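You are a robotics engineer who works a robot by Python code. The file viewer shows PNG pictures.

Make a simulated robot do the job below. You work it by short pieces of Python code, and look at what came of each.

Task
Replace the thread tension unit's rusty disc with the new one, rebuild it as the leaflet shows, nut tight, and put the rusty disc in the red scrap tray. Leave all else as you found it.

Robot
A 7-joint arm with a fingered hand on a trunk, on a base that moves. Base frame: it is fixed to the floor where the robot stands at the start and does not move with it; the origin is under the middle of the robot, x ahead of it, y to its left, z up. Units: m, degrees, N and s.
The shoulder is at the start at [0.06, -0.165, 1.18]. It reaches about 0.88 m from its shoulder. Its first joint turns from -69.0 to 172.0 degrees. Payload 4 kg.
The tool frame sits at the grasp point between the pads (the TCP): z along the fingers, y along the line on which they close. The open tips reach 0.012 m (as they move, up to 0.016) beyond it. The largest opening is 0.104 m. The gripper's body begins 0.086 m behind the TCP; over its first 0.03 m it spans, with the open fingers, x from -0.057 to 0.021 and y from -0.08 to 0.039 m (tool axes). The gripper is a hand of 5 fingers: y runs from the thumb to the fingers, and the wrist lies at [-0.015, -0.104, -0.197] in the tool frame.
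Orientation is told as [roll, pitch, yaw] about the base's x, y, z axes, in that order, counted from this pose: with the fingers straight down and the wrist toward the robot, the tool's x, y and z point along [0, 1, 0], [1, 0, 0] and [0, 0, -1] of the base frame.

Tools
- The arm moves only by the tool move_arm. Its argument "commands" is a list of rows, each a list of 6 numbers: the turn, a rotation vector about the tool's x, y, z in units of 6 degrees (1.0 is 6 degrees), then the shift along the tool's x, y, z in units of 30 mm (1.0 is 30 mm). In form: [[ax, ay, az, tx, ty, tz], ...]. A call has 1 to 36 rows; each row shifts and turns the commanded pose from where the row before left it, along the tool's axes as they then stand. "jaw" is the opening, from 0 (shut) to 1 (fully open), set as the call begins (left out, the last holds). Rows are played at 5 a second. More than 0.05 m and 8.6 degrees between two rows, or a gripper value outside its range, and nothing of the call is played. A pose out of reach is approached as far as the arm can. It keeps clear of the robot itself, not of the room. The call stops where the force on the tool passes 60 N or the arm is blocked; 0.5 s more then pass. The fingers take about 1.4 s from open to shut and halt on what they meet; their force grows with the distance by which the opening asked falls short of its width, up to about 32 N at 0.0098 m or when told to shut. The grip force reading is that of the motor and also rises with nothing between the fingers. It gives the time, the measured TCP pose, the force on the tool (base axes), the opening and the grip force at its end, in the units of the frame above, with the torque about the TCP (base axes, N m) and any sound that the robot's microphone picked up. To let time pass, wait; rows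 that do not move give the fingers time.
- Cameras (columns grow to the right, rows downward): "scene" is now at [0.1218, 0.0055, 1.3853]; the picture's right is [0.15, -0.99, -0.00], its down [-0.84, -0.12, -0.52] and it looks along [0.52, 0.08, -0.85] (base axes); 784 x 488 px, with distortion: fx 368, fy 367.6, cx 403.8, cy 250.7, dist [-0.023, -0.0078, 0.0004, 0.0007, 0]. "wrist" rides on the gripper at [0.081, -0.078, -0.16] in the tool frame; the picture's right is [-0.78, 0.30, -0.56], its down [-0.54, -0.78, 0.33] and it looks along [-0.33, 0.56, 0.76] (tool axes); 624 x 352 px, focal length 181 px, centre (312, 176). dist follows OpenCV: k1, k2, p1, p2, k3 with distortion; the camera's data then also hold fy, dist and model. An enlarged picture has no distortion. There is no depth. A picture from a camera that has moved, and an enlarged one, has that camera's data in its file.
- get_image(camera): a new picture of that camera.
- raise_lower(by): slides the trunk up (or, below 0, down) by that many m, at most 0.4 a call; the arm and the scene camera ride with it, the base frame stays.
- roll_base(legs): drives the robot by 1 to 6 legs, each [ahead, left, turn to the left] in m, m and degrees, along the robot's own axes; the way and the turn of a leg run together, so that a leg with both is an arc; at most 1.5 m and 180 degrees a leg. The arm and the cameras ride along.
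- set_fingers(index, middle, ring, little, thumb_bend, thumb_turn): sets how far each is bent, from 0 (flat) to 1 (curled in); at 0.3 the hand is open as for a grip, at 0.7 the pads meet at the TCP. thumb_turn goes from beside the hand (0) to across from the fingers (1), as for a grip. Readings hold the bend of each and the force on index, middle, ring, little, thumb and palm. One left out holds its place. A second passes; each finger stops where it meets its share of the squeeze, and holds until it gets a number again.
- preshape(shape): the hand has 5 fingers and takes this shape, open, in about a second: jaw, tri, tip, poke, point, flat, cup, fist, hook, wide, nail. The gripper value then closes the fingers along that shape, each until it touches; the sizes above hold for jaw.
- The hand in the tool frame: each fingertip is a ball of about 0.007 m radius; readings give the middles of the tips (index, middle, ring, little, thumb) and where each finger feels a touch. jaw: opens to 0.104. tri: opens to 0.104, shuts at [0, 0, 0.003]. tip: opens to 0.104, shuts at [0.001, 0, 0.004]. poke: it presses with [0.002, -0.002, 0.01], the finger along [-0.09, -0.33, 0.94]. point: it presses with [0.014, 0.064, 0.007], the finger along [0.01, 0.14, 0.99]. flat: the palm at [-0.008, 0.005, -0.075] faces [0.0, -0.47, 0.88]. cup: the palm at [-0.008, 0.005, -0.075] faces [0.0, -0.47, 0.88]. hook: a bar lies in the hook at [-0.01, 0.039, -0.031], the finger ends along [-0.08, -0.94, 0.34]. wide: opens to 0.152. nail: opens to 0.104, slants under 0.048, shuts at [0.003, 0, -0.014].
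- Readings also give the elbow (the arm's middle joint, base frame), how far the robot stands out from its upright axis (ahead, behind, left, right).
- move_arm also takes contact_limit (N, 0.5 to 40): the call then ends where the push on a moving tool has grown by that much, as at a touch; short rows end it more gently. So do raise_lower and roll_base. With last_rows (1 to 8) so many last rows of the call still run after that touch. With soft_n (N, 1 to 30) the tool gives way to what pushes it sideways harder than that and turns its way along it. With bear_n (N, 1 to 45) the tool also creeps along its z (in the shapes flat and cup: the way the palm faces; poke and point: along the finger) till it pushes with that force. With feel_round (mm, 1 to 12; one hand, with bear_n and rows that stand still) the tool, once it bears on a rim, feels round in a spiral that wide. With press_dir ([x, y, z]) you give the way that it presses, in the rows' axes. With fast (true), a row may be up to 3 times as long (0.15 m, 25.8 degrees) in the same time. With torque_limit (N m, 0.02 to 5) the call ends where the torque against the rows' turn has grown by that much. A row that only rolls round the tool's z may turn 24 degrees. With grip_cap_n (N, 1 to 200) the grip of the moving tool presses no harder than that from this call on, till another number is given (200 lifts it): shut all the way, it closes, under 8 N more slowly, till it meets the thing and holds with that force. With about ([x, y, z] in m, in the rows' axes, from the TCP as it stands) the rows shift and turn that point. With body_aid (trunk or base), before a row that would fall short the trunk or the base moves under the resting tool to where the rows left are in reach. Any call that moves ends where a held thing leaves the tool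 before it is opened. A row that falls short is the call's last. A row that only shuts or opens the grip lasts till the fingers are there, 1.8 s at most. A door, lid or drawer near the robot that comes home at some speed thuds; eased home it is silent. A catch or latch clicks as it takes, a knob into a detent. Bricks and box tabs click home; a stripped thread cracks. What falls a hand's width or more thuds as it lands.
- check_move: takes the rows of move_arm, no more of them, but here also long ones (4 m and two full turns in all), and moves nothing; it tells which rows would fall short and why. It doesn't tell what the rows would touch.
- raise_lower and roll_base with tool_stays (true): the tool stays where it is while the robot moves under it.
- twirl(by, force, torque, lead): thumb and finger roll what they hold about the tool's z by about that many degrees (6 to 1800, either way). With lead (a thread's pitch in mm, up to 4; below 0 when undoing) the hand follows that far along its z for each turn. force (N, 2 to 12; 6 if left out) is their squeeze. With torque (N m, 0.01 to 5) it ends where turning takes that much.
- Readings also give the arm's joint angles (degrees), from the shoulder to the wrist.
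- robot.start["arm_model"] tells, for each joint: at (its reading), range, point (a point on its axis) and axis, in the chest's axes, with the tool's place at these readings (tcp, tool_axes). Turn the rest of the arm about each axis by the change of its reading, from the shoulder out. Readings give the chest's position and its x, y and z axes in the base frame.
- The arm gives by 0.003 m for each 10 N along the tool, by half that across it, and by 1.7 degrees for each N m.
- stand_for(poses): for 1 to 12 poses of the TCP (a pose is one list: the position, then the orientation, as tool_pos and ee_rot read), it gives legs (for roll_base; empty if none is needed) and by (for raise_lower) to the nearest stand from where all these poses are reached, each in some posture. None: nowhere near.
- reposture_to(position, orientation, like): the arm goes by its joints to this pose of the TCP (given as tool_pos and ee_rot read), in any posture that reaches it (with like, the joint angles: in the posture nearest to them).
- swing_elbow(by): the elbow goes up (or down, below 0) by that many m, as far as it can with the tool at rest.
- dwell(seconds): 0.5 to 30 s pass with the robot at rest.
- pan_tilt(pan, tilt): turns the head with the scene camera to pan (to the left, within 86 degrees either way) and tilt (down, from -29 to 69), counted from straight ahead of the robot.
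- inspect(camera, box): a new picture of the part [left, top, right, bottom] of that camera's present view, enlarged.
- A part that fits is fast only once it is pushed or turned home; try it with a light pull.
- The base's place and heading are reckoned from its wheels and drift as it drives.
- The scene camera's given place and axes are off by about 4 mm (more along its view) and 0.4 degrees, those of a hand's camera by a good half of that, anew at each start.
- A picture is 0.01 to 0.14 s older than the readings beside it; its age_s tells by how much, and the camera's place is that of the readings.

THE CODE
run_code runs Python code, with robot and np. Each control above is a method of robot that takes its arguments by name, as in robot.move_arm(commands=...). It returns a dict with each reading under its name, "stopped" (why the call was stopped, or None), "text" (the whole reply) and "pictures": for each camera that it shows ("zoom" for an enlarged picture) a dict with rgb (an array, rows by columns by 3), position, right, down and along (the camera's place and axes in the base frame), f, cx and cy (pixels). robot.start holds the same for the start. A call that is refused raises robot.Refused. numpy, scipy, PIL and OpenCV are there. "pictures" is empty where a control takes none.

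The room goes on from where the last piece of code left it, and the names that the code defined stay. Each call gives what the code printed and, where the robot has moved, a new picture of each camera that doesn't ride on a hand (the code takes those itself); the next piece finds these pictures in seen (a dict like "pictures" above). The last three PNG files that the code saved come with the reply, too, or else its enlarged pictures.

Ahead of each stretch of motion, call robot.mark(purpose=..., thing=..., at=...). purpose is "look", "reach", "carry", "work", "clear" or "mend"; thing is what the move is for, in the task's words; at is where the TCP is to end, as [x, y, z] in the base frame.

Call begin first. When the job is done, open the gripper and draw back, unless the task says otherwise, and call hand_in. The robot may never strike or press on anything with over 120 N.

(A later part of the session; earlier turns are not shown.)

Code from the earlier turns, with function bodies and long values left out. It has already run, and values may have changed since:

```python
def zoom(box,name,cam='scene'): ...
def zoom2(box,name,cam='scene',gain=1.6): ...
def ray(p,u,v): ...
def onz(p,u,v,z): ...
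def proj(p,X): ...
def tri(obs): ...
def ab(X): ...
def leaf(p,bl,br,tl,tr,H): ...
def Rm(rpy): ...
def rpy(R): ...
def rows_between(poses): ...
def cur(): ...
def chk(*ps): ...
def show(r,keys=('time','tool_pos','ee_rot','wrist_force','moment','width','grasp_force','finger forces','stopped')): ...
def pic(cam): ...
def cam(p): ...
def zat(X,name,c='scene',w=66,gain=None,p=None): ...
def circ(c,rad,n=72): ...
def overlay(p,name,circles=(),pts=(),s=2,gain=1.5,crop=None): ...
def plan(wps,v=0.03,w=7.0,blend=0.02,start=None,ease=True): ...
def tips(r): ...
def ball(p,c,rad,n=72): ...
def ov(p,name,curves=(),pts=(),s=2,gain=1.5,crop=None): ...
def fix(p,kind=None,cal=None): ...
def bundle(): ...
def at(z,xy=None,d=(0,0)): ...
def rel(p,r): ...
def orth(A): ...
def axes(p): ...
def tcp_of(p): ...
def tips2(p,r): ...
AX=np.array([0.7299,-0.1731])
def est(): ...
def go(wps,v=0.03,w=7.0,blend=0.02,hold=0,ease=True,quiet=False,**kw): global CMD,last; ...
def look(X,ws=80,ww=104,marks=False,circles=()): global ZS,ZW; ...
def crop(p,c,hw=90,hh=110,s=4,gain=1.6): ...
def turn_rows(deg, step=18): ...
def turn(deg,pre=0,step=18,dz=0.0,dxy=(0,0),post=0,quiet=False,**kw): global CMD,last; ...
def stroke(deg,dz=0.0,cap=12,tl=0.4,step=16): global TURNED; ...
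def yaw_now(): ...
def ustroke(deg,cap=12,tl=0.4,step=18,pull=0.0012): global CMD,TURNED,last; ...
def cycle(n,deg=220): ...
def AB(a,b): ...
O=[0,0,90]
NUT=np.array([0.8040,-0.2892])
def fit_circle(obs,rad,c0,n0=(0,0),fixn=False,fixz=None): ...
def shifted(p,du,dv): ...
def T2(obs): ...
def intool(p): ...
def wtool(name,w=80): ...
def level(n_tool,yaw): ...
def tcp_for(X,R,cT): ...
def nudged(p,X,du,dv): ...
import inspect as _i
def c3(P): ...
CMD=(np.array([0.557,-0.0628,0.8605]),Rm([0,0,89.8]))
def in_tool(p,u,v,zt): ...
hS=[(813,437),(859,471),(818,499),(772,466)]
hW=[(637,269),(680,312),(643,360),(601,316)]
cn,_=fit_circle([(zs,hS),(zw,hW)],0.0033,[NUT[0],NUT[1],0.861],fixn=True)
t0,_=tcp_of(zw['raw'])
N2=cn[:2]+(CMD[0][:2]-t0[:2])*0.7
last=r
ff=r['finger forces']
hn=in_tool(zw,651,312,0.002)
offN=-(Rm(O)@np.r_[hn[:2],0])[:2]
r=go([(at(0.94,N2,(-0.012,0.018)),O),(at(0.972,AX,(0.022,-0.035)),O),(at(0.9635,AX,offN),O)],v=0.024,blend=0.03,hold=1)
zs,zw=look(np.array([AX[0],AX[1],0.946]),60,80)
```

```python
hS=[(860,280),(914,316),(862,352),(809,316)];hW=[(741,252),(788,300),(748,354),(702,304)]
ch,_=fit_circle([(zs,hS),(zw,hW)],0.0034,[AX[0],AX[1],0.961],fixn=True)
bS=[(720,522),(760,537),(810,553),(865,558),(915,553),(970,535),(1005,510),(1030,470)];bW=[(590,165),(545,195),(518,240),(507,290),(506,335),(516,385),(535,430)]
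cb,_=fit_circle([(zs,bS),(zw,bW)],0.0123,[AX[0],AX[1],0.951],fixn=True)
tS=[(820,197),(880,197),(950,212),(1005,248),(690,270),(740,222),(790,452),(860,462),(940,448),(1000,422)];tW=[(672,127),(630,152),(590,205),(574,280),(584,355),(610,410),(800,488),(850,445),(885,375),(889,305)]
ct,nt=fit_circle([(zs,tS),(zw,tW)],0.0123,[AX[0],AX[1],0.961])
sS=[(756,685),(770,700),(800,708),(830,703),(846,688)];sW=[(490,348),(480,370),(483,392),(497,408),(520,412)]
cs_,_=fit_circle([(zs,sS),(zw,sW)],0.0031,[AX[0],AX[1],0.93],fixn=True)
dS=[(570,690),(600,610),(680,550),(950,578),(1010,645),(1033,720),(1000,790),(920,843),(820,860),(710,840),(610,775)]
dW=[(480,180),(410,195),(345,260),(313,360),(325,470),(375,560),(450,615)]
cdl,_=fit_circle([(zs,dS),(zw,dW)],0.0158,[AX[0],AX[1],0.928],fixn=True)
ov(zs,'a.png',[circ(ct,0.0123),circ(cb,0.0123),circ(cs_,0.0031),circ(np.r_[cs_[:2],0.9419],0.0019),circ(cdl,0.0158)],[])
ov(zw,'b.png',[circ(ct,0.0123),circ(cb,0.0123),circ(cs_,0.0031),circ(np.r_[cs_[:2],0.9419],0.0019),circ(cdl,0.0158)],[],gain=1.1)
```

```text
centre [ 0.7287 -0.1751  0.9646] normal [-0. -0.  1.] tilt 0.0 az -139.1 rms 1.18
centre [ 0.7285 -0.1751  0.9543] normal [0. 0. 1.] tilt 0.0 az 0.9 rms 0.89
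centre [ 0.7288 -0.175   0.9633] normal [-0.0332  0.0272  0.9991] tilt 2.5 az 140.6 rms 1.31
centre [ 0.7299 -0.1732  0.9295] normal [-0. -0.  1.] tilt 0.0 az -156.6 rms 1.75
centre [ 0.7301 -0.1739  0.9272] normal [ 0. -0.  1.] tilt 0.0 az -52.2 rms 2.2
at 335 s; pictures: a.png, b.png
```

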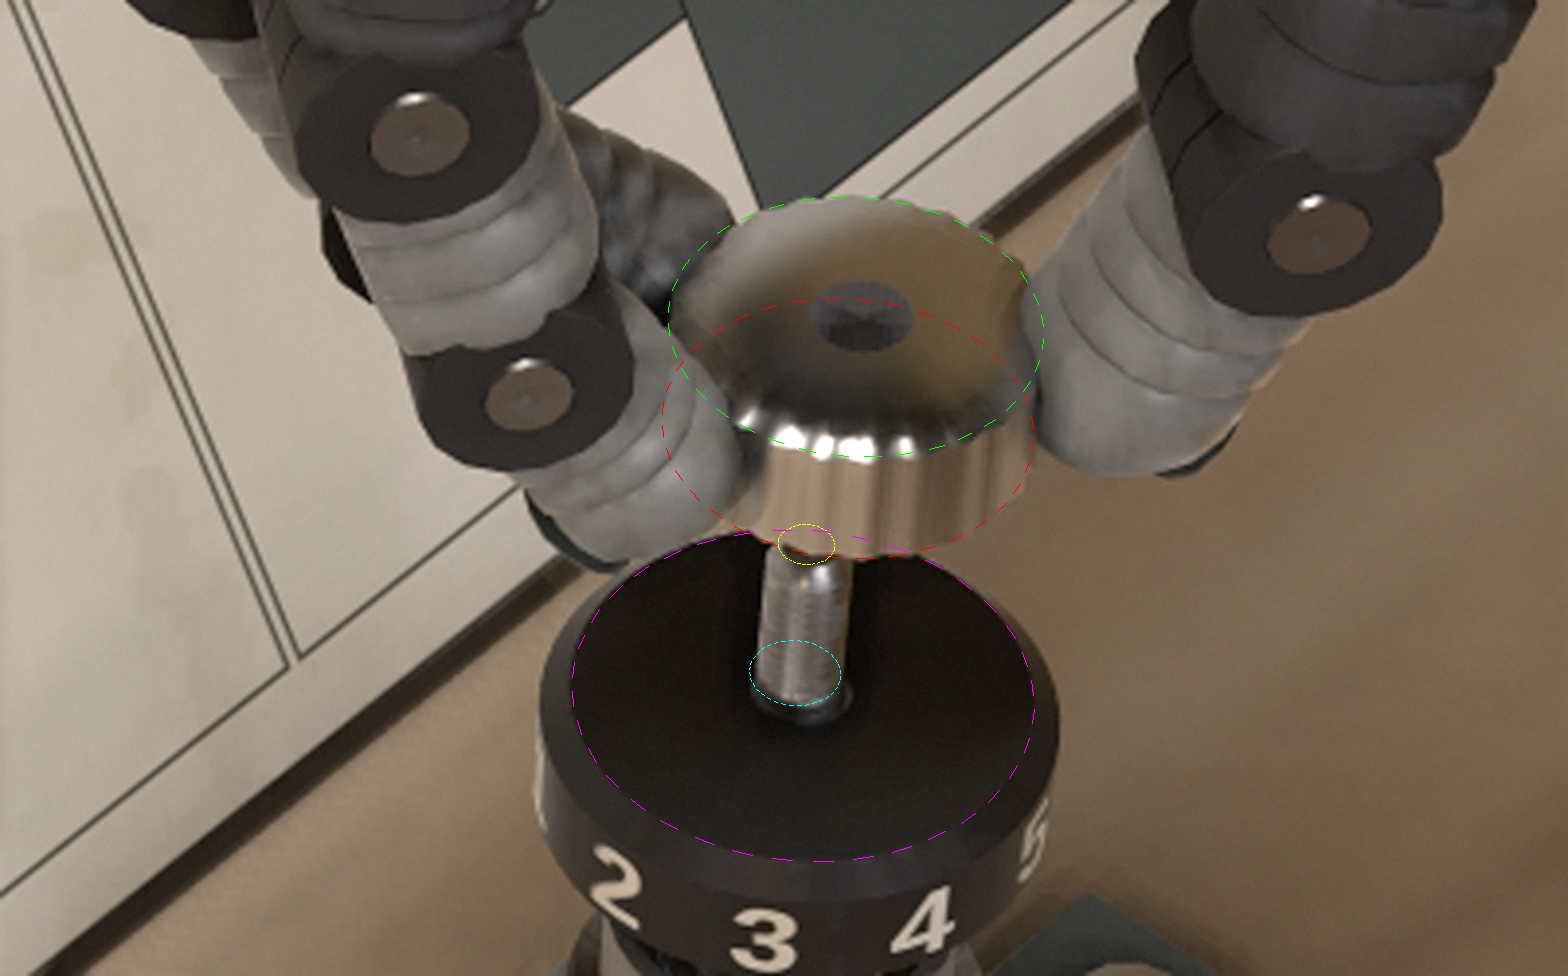

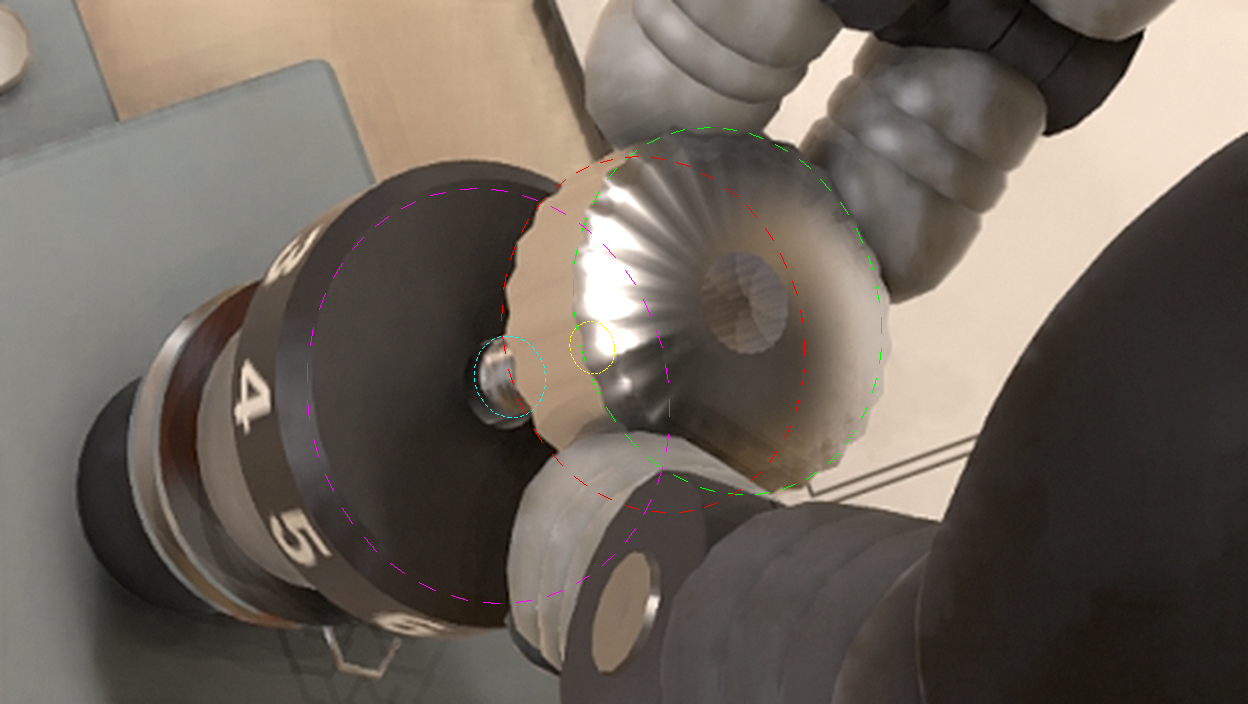

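```python
dN=offN+np.array([0.0013,0.0017]);print(dN)
r=go([(at(0.9575,AX,dN),O),(at(0.942,AX,dN),O)],v=0.002,blend=0.002,contact_limit=4.0,hold=1)
print(last.get('touch'),last['fingertips'])
zs,zw=look(np.array([AX[0],AX[1],0.938]),60,80)
```

```text
[-0.      0.0009]
time: 338.3; tool_pos: [0.7298, -0.1727, 0.9437]; ee_rot: [-0.3, -0.1, 90.1]; wrist_force: [-1.0, 0.4, 1.9]; moment: [0.03, 0.04, 0.02]; width: 0.0163; grasp_force: 10.1; finger forces: [6.2, 4.8, 0.0, 0.1, 9.3, 0.0]; stopped: stopped in row 14: the force on the tool changed by as much as was asked; the commanded pose now lies on the row's line, as far along as the tool got
   cam tcp [ 0.7301 -0.1722  0.9437]
[[0.0063, 0.0104, 0.0042], [-0.0057, 0.0093, 0.0041], None, None, [0.0002, -0.0131, 0.0028]] [[0.0081, 0.0142, 0.0036], [-0.0081, 0.0144, 0.0038], [-0.0245, -0.0037, -0.0654], [-0.0375, -0.0054, -0.0698], [-0.0001, -0.0177, 0.0028]]
cam tcp [ 0.7301 -0.1722  0.9437] [-0.1215 -0.2968 89.9198]
at 338 s; pictures: scene, a.png, b.png
```

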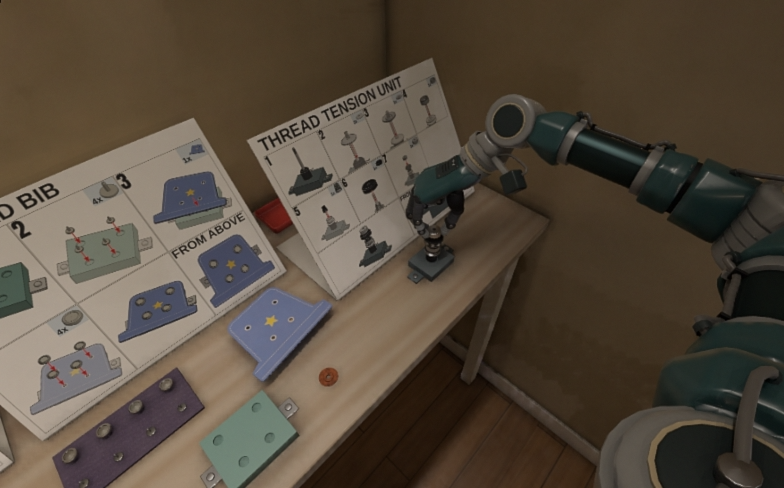

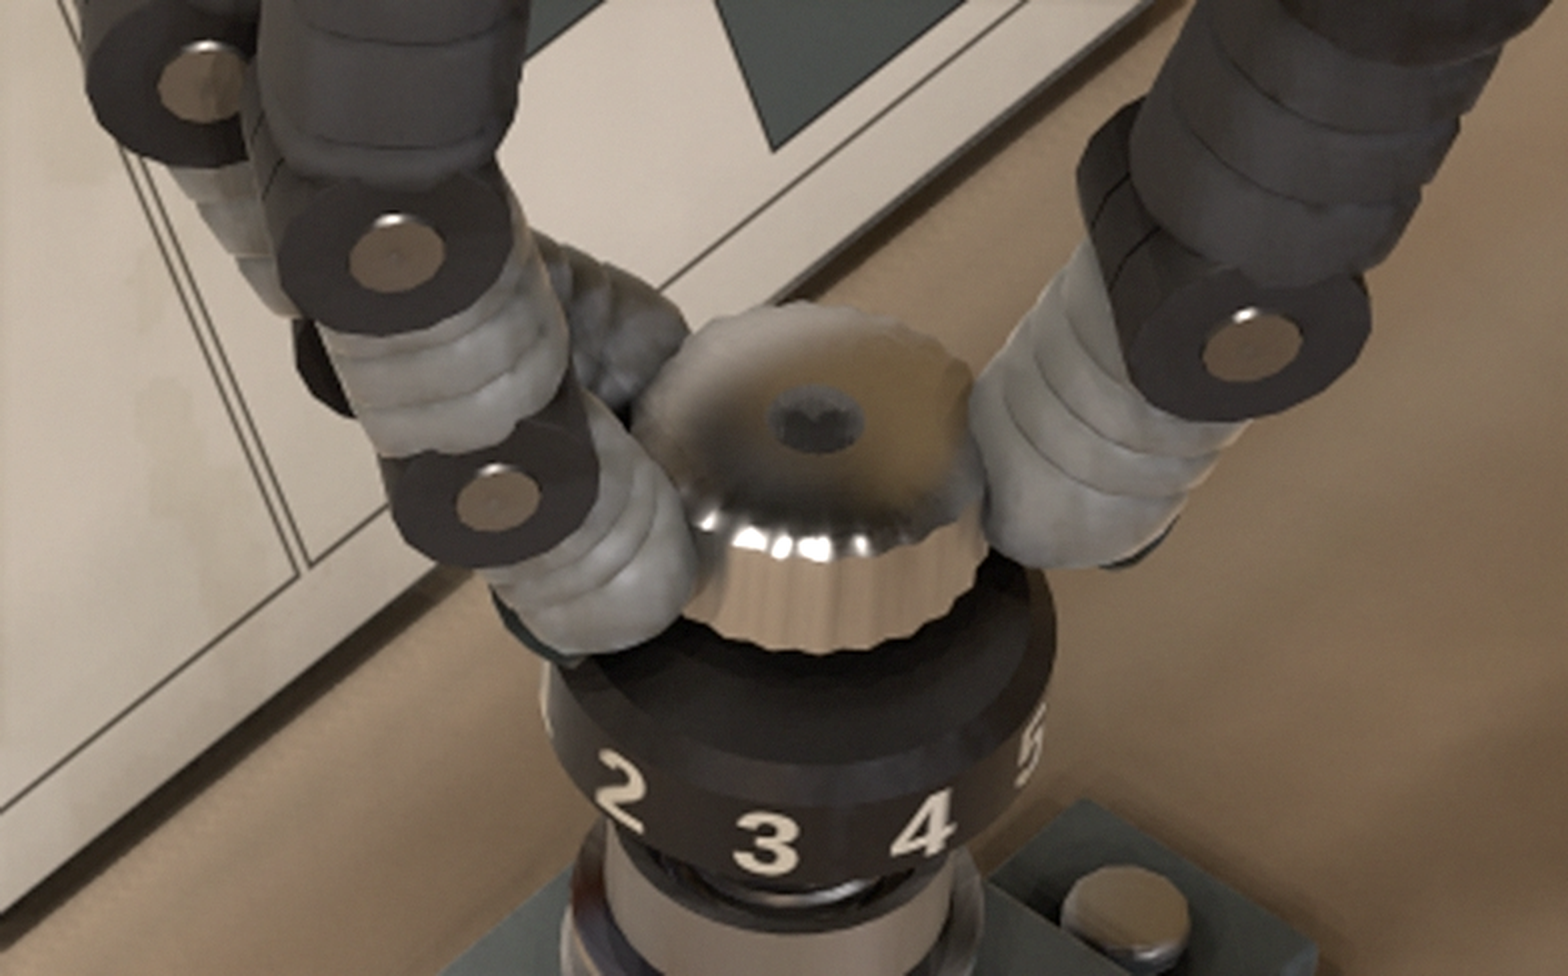

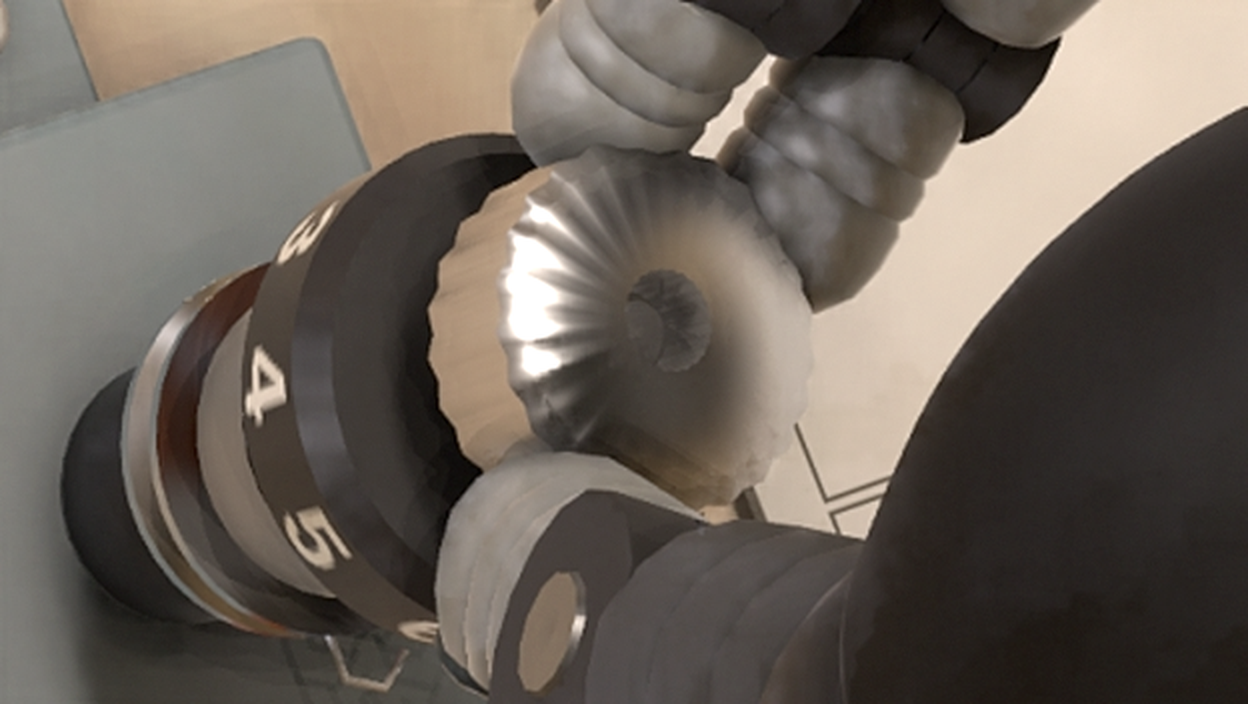

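```python
import types
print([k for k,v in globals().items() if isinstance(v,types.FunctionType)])
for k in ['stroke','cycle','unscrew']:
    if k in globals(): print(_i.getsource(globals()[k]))
print(last['text'])
print(robot.check_move(commands=turn_rows(-130))['text'])
```

```text
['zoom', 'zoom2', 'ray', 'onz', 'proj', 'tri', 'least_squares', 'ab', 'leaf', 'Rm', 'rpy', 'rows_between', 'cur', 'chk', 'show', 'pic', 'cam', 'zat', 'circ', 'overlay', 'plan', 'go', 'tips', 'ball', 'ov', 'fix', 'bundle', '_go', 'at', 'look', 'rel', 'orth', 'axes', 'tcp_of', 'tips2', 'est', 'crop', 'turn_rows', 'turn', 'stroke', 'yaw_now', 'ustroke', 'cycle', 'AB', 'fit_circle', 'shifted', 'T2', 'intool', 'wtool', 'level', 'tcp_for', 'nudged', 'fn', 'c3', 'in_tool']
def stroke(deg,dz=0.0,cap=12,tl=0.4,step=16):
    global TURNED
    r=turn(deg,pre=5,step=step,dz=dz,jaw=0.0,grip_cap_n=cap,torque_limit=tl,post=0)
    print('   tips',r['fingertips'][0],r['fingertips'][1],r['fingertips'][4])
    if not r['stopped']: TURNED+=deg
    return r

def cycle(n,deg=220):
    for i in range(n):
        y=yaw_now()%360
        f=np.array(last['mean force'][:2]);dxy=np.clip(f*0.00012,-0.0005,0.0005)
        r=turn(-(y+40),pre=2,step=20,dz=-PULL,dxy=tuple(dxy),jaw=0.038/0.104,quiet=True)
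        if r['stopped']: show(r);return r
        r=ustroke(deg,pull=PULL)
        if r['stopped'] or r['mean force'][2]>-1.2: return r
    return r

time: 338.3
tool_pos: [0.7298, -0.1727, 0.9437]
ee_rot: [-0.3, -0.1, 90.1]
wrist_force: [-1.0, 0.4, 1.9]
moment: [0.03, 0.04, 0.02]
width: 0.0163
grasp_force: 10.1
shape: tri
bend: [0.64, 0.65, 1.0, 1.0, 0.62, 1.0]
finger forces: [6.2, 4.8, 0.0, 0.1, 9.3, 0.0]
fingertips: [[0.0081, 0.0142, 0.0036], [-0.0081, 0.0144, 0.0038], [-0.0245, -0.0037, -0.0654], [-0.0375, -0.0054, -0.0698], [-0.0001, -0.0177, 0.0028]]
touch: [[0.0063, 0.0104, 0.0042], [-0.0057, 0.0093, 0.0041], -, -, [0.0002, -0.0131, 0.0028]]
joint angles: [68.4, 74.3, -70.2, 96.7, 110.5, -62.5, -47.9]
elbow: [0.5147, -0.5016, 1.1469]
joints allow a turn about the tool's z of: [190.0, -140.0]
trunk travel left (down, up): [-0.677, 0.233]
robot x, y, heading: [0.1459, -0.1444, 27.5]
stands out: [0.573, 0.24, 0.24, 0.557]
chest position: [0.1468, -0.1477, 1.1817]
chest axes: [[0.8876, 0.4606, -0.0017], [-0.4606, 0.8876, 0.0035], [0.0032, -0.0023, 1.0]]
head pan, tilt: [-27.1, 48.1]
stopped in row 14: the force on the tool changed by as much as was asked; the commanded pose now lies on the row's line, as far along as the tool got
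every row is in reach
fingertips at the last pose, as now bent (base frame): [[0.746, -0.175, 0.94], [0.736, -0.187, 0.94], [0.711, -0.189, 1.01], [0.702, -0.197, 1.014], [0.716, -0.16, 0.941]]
at 338 s; pictures: scene
```

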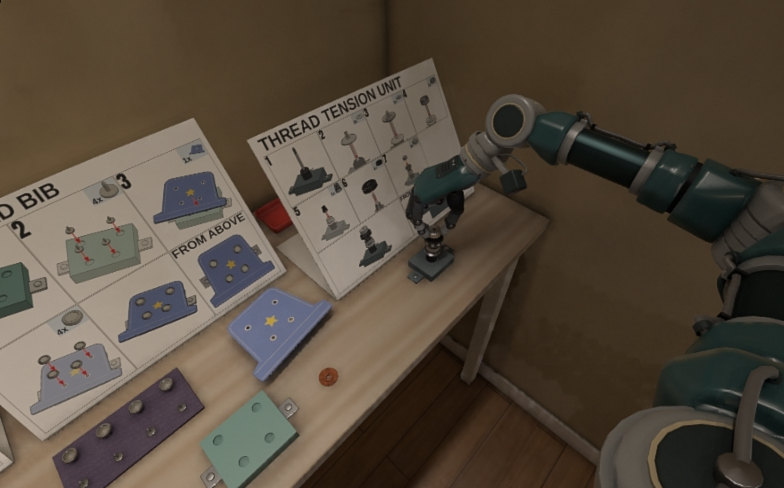

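```python
ABT=[0.0,-0.0009,0.0]
YAW=90.0;SCREWED=0.0;PZ=0.9437
def screw(deg,pre=0,dz0=0.0,dxy=(0,0),pitch=0.001,step=16,post=0,**kw):
    """deg: change of base yaw; feeds down by pitch per clockwise turn"""
    global last,YAW,PZ,CMD
    R=Rm([0,0,YAW])
    rows=[[0.]*6 for _ in range(pre)]
    tr=turn_rows(deg,step)
    for row in tr: row[5]=float(row[2]*6/360*pitch/0.03)
    sh=R.T@np.array([dxy[0],dxy[1],dz0])/0.03
    tgt=rows[-1] if pre else tr[0]
    for k in range(3): tgt[3+k]+=float(sh[k])
    rows=rows+tr+[[0.]*6]*post
    r=robot.move_arm(commands=rows,about=ABT,**kw);last=r;CMD=None
    if r['stopped']:
        y=r['ee_rot'][2];y=YAW+deg/2+((y-(YAW+deg/2)+180)%360-180);d=y-YAW
    else: d=deg
    YAW+=d;PZ+=dz0+d/360*pitch
    show(r);print('   yaw',round(YAW,1),'PZ',round(PZ,4),'mean',r.get('mean force'),'touch',r.get('touch'))
    return r,d
robot.mark(purpose='work',thing='knurled nut',at=[float(AX[0]),float(AX[1]),0.940])
r,d=screw(-130,dz0=-0.0005,torque_limit=0.3,post=2,grip_cap_n=12);SCREWED+=-d
zs,zw=look(np.array([AX[0],AX[1],0.938]),60,80)
```

```text
time: 340.8; tool_pos: [0.7323, -0.1731, 0.9449]; ee_rot: [0.5, -0.2, -40.1]; wrist_force: [-2.7, 1.4, 0.8]; moment: [0.02, -0.03, 0.03]; width: 0.0171; grasp_force: 11.6; finger forces: [5.3, 5.0, 0.0, 0.1, 11.8, 0.1]; stopped: None
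   yaw -40.0 PZ 0.9428 mean [-2.01, -0.38, 0.84] touch [[0.0059, 0.0097, 0.0037], [-0.0063, 0.0101, 0.0031], None, None, [-0.0001, -0.0137, 0.0037]]
cam tcp [ 0.7295 -0.1735  0.9442] [  0.405   -0.2942 -40.0508]
at 341 s; pictures: scene, a.png, b.png
```

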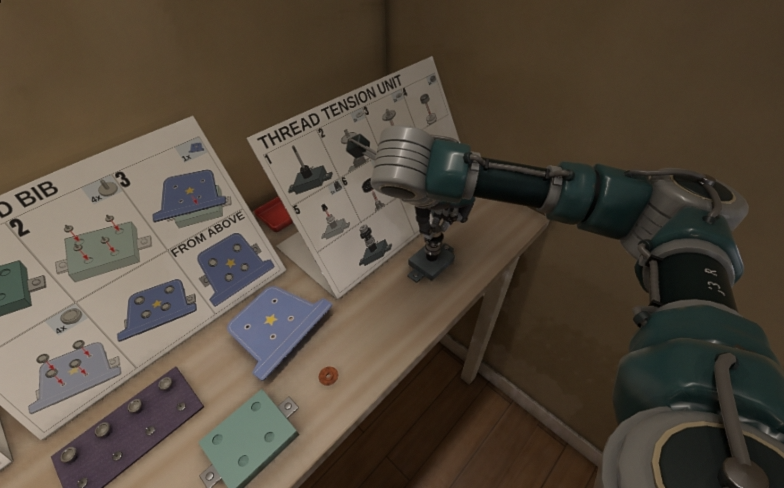

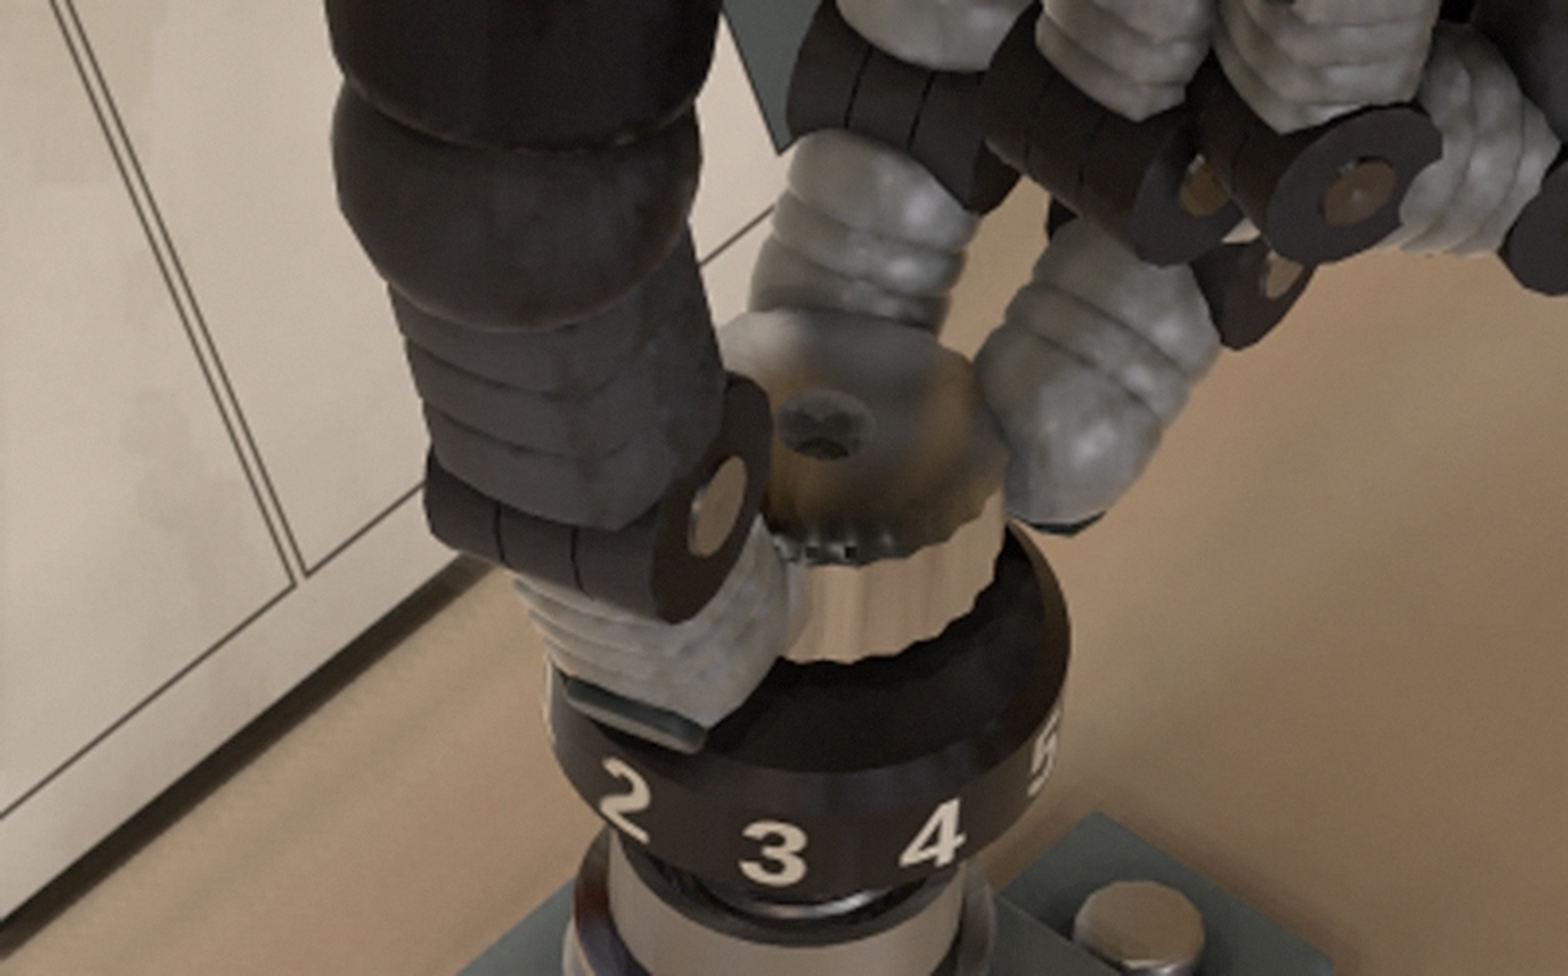

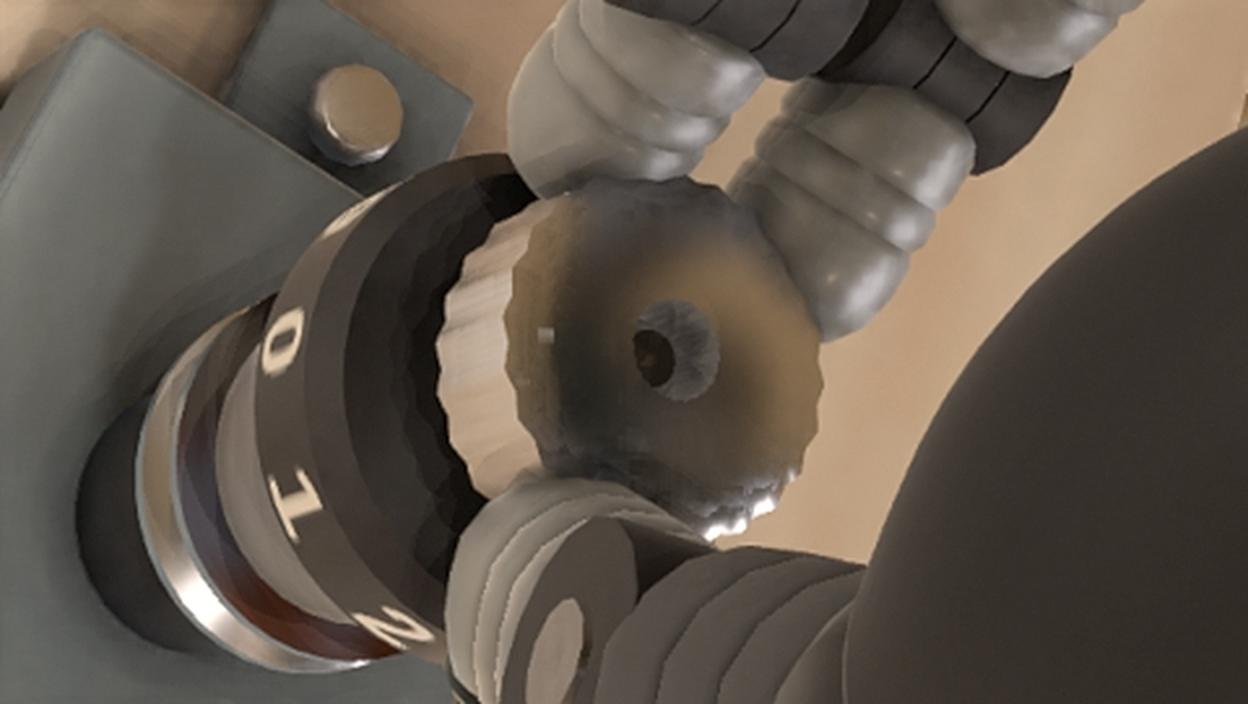

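```python
def back(dz=0.0004,to=180):
    f=np.array(last.get('mean force',[0,0,0])[:2]);dxy=np.clip(f*0.0001,-0.0004,0.0004)
    return screw(to-YAW,pre=2,dz0=dz,dxy=tuple(dxy),pitch=0.0,step=20,jaw=0.038/0.104)
r,d=back()
r,d=screw(-220,pre=5,dz0=-0.0004,jaw=0.0,grip_cap_n=12,torque_limit=0.3,post=2);SCREWED+=-d
print(SCREWED)
zs,zw=look(np.array([AX[0],AX[1],0.938]),60,80)
```

```text
time: 345.2; tool_pos: [0.7284, -0.1716, 0.9447]; ee_rot: [-0.5, 0.2, -179.8]; wrist_force: [0.0, 0.4, 0.7]; moment: [0.01, 0.01, -0.02]; width: 0.0386; grasp_force: 0.1; finger forces: [0.0, 0.1, 0.1, 0.1, 0.0, 0.1]; stopped: None
   yaw 180.0 PZ 0.9432 mean None touch None
time: 350.3; tool_pos: [0.7304, -0.1736, 0.9449]; ee_rot: [0.3, -0.1, -39.9]; wrist_force: [-2.0, 3.0, 0.7]; moment: [0.0, -0.01, 0.03]; width: 0.0163; grasp_force: 11.7; finger forces: [5.6, 5.7, 0.1, 0.0, 12.6, 0.1]; stopped: None
   yaw -40.0 PZ 0.9422 mean [-1.76, 2.05, 0.58] touch [[0.0063, 0.0088, 0.004], [-0.0055, 0.0087, 0.0036], None, None, [-0.0013, -0.0131, 0.0028]]
350.0
cam tcp [ 0.7294 -0.1731  0.9437] [  0.4095  -0.2221 -40.0266]
at 350 s; pictures: scene, a.png, b.png
```

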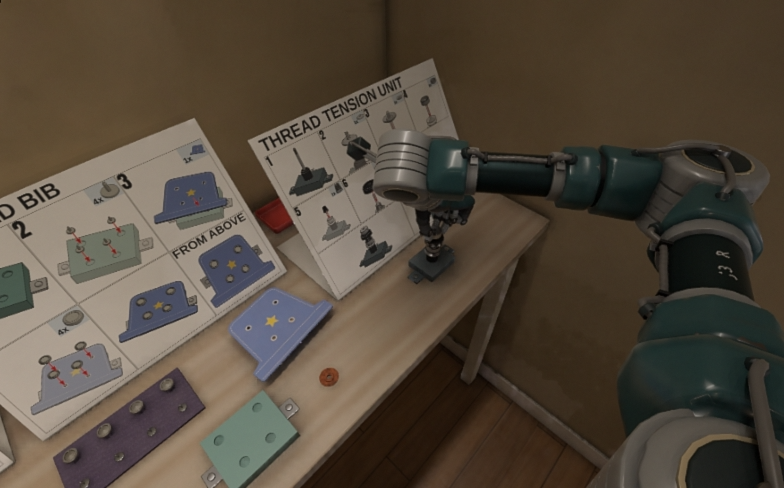

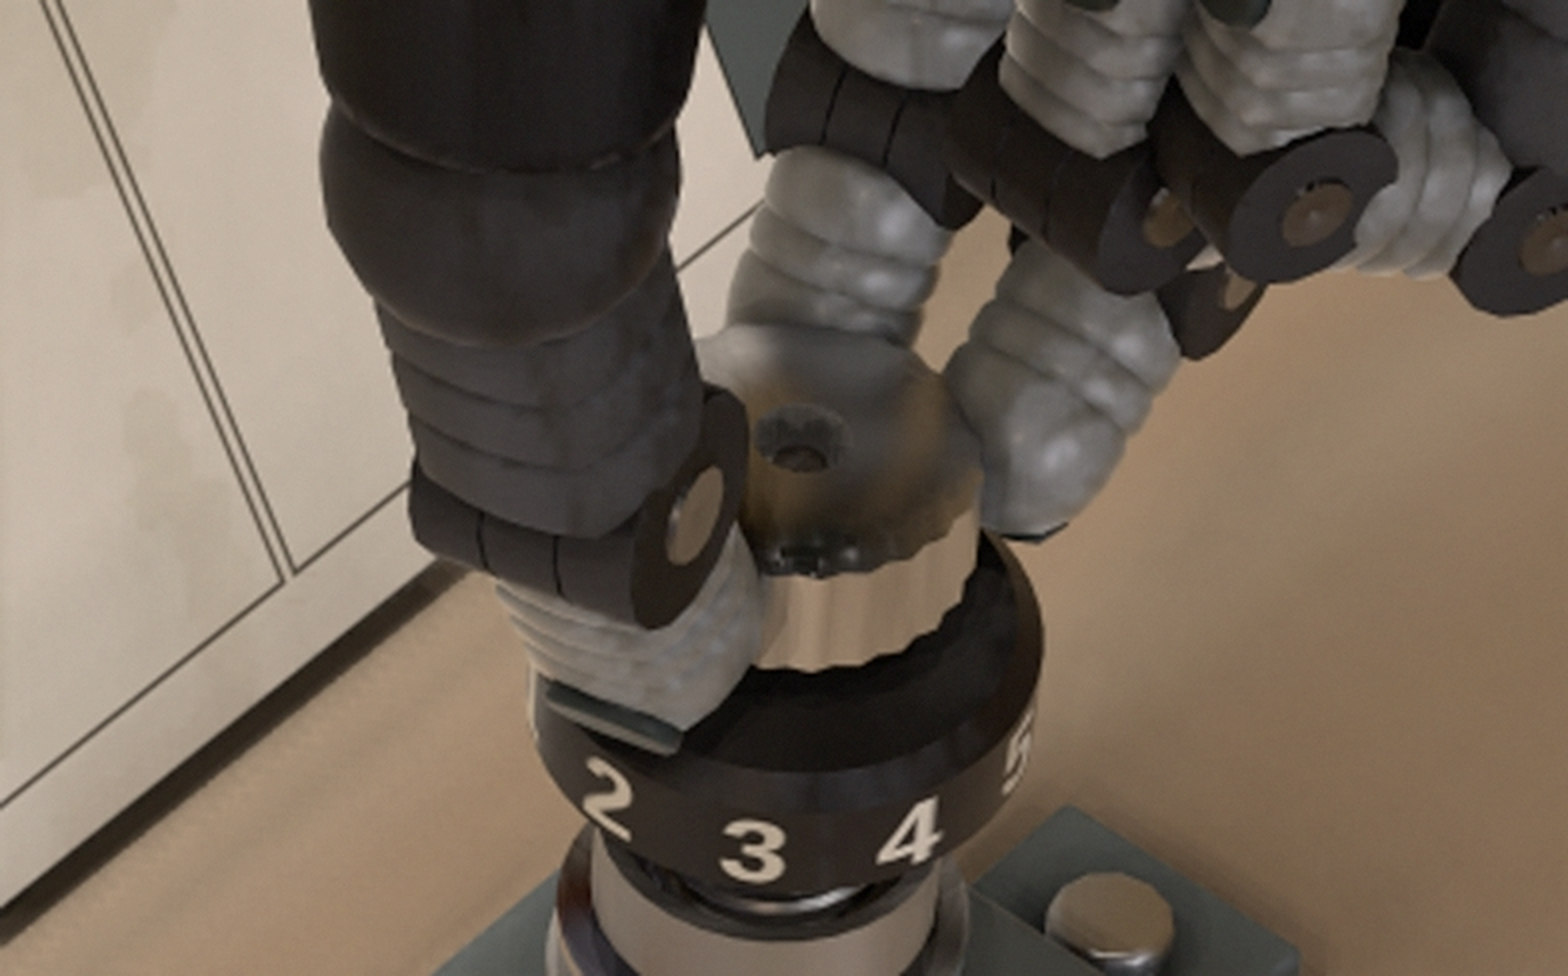

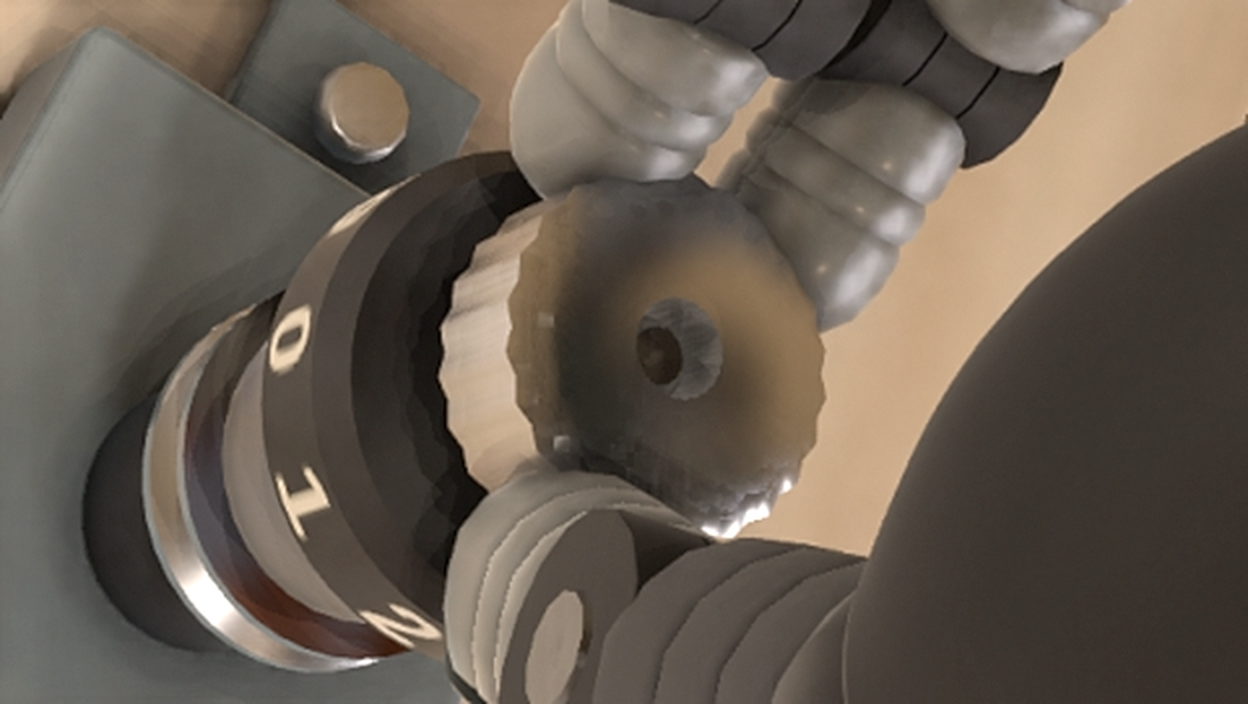

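```python
for i in range(4):
    r,d=back(dz=0.0002)
    if r['stopped']: break
    r,d=screw(-220,pre=5,dz0=-0.0003,jaw=0.0,grip_cap_n=12,torque_limit=0.2,post=2);SCREWED+=-d
    print(SCREWED)
    if r['stopped']: break
zs,zw=look(np.array([AX[0],AX[1],0.938]),60,80)
```

```text
time: 354.7; tool_pos: [0.7288, -0.1724, 0.9428]; ee_rot: [-0.5, 0.2, -179.9]; wrist_force: [0.1, -0.3, 0.4]; moment: [-0.03, -0.01, 0.0]; width: 0.0363; grasp_force: 0.2; finger forces: [0.0, 0.0, 0.0, 0.0, 0.0, 0.0]; stopped: None
   yaw 180.0 PZ 0.9424 mean None touch None
time: 359.9; tool_pos: [0.7303, -0.1727, 0.9436]; ee_rot: [0.8, -0.2, -39.9]; wrist_force: [-2.4, 1.2, 0.0]; moment: [0.02, 0.04, 0.02]; width: 0.0162; grasp_force: 12.3; finger forces: [4.9, 7.2, 0.0, 0.1, 12.5, 0.0]; stopped: None
   yaw -40.0 PZ 0.9415 mean [-1.67, 0.28, 0.04] touch [[0.0051, 0.0108, 0.0029], [-0.007, 0.0099, 0.0038], None, None, [-0.0012, -0.013, 0.0033]]
570.0
time: 364.3; tool_pos: [0.7283, -0.1724, 0.944]; ee_rot: [-0.4, 0.3, -179.9]; wrist_force: [-0.3, -0.3, 0.3]; moment: [0.01, -0.01, -0.02]; width: 0.0394; grasp_force: 0.0; finger forces: [0.1, 0.0, 0.0, 0.1, 0.0, 0.0]; stopped: None
   yaw 180.0 PZ 0.9417 mean None touch None
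time: 369.5; tool_pos: [0.7303, -0.1727, 0.9438]; ee_rot: [0.4, 0.0, -39.6]; wrist_force: [-2.2, 1.8, 0.9]; moment: [-0.02, -0.02, 0.01]; width: 0.018; grasp_force: 12.2; finger forces: [4.3, 5.9, 0.0, 0.0, 11.3, 0.1]; stopped: None
   yaw -40.0 PZ 0.9408 mean [-1.56, 0.47, -0.12] touch [[0.0062, 0.0089, 0.004], [-0.0059, 0.0102, 0.0035], None, None, [-0.0005, -0.0128, 0.0029]]
790.0
time: 373.9; tool_pos: [0.728, -0.1719, 0.9433]; ee_rot: [-0.4, 0.3, -179.8]; wrist_force: [-0.2, 1.3, 0.0]; moment: [-0.02, 0.02, -0.01]; width: 0.0372; grasp_force: 0.0; finger forces: [0.1, 0.1, 0.0, 0.1, 0.1, 0.0]; stopped: None
   yaw 180.0 PZ 0.941 mean None touch None
time: 379.4; tool_pos: [0.7298, -0.1725, 0.9427]; ee_rot: [0.3, 0.0, -39.7]; wrist_force: [1.6, 0.6, 0.4]; moment: [-0.02, -0.01, 0.0]; width: 0.0157; grasp_force: 8.3; finger forces: [6.0, 3.4, 0.0, 0.0, 7.3, 0.1]; stopped: None
   yaw -40.0 PZ 0.9401 mean [0.44, 0.5, -0.04] touch [[0.0076, 0.0099, 0.0036], [-0.0064, 0.0099, 0.0032], None, None, [0.0004, -0.0143, 0.0028]]
1010.0
time: 383.7; tool_pos: [0.7277, -0.1721, 0.9435]; ee_rot: [-0.5, 0.0, -179.6]; wrist_force: [-0.1, -0.9, 0.3]; moment: [0.02, -0.03, 0.01]; width: 0.0375; grasp_force: 0.0; finger forces: [0.0, 0.0, 0.1, 0.0, 0.1, 0.0]; stopped: None
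   yaw 180.0 PZ 0.9403 mean None touch None
time: 388.9; tool_pos: [0.7292, -0.1729, 0.9437]; ee_rot: [0.9, 0.0, -39.4]; wrist_force: [-2.4, -0.8, -0.4]; moment: [0.02, -0.01, 0.04]; width: 0.0176; grasp_force: 12.0; finger forces: [5.2, 5.8, 0.0, 0.0, 10.4, 0.1]; stopped: None
   yaw -40.0 PZ 0.9394 mean [-2.45, -1.54, 0.33] touch [[0.0068, 0.01, 0.0037], [-0.0062, 0.0106, 0.0042], None, None, [-0.0007, -0.0124, 0.0028]]
1230.0
cam tcp [ 0.7289 -0.1737  0.9431] [  0.8329  -0.0185 -39.5264]
at 389 s; pictures: scene, a.png, b.png
```

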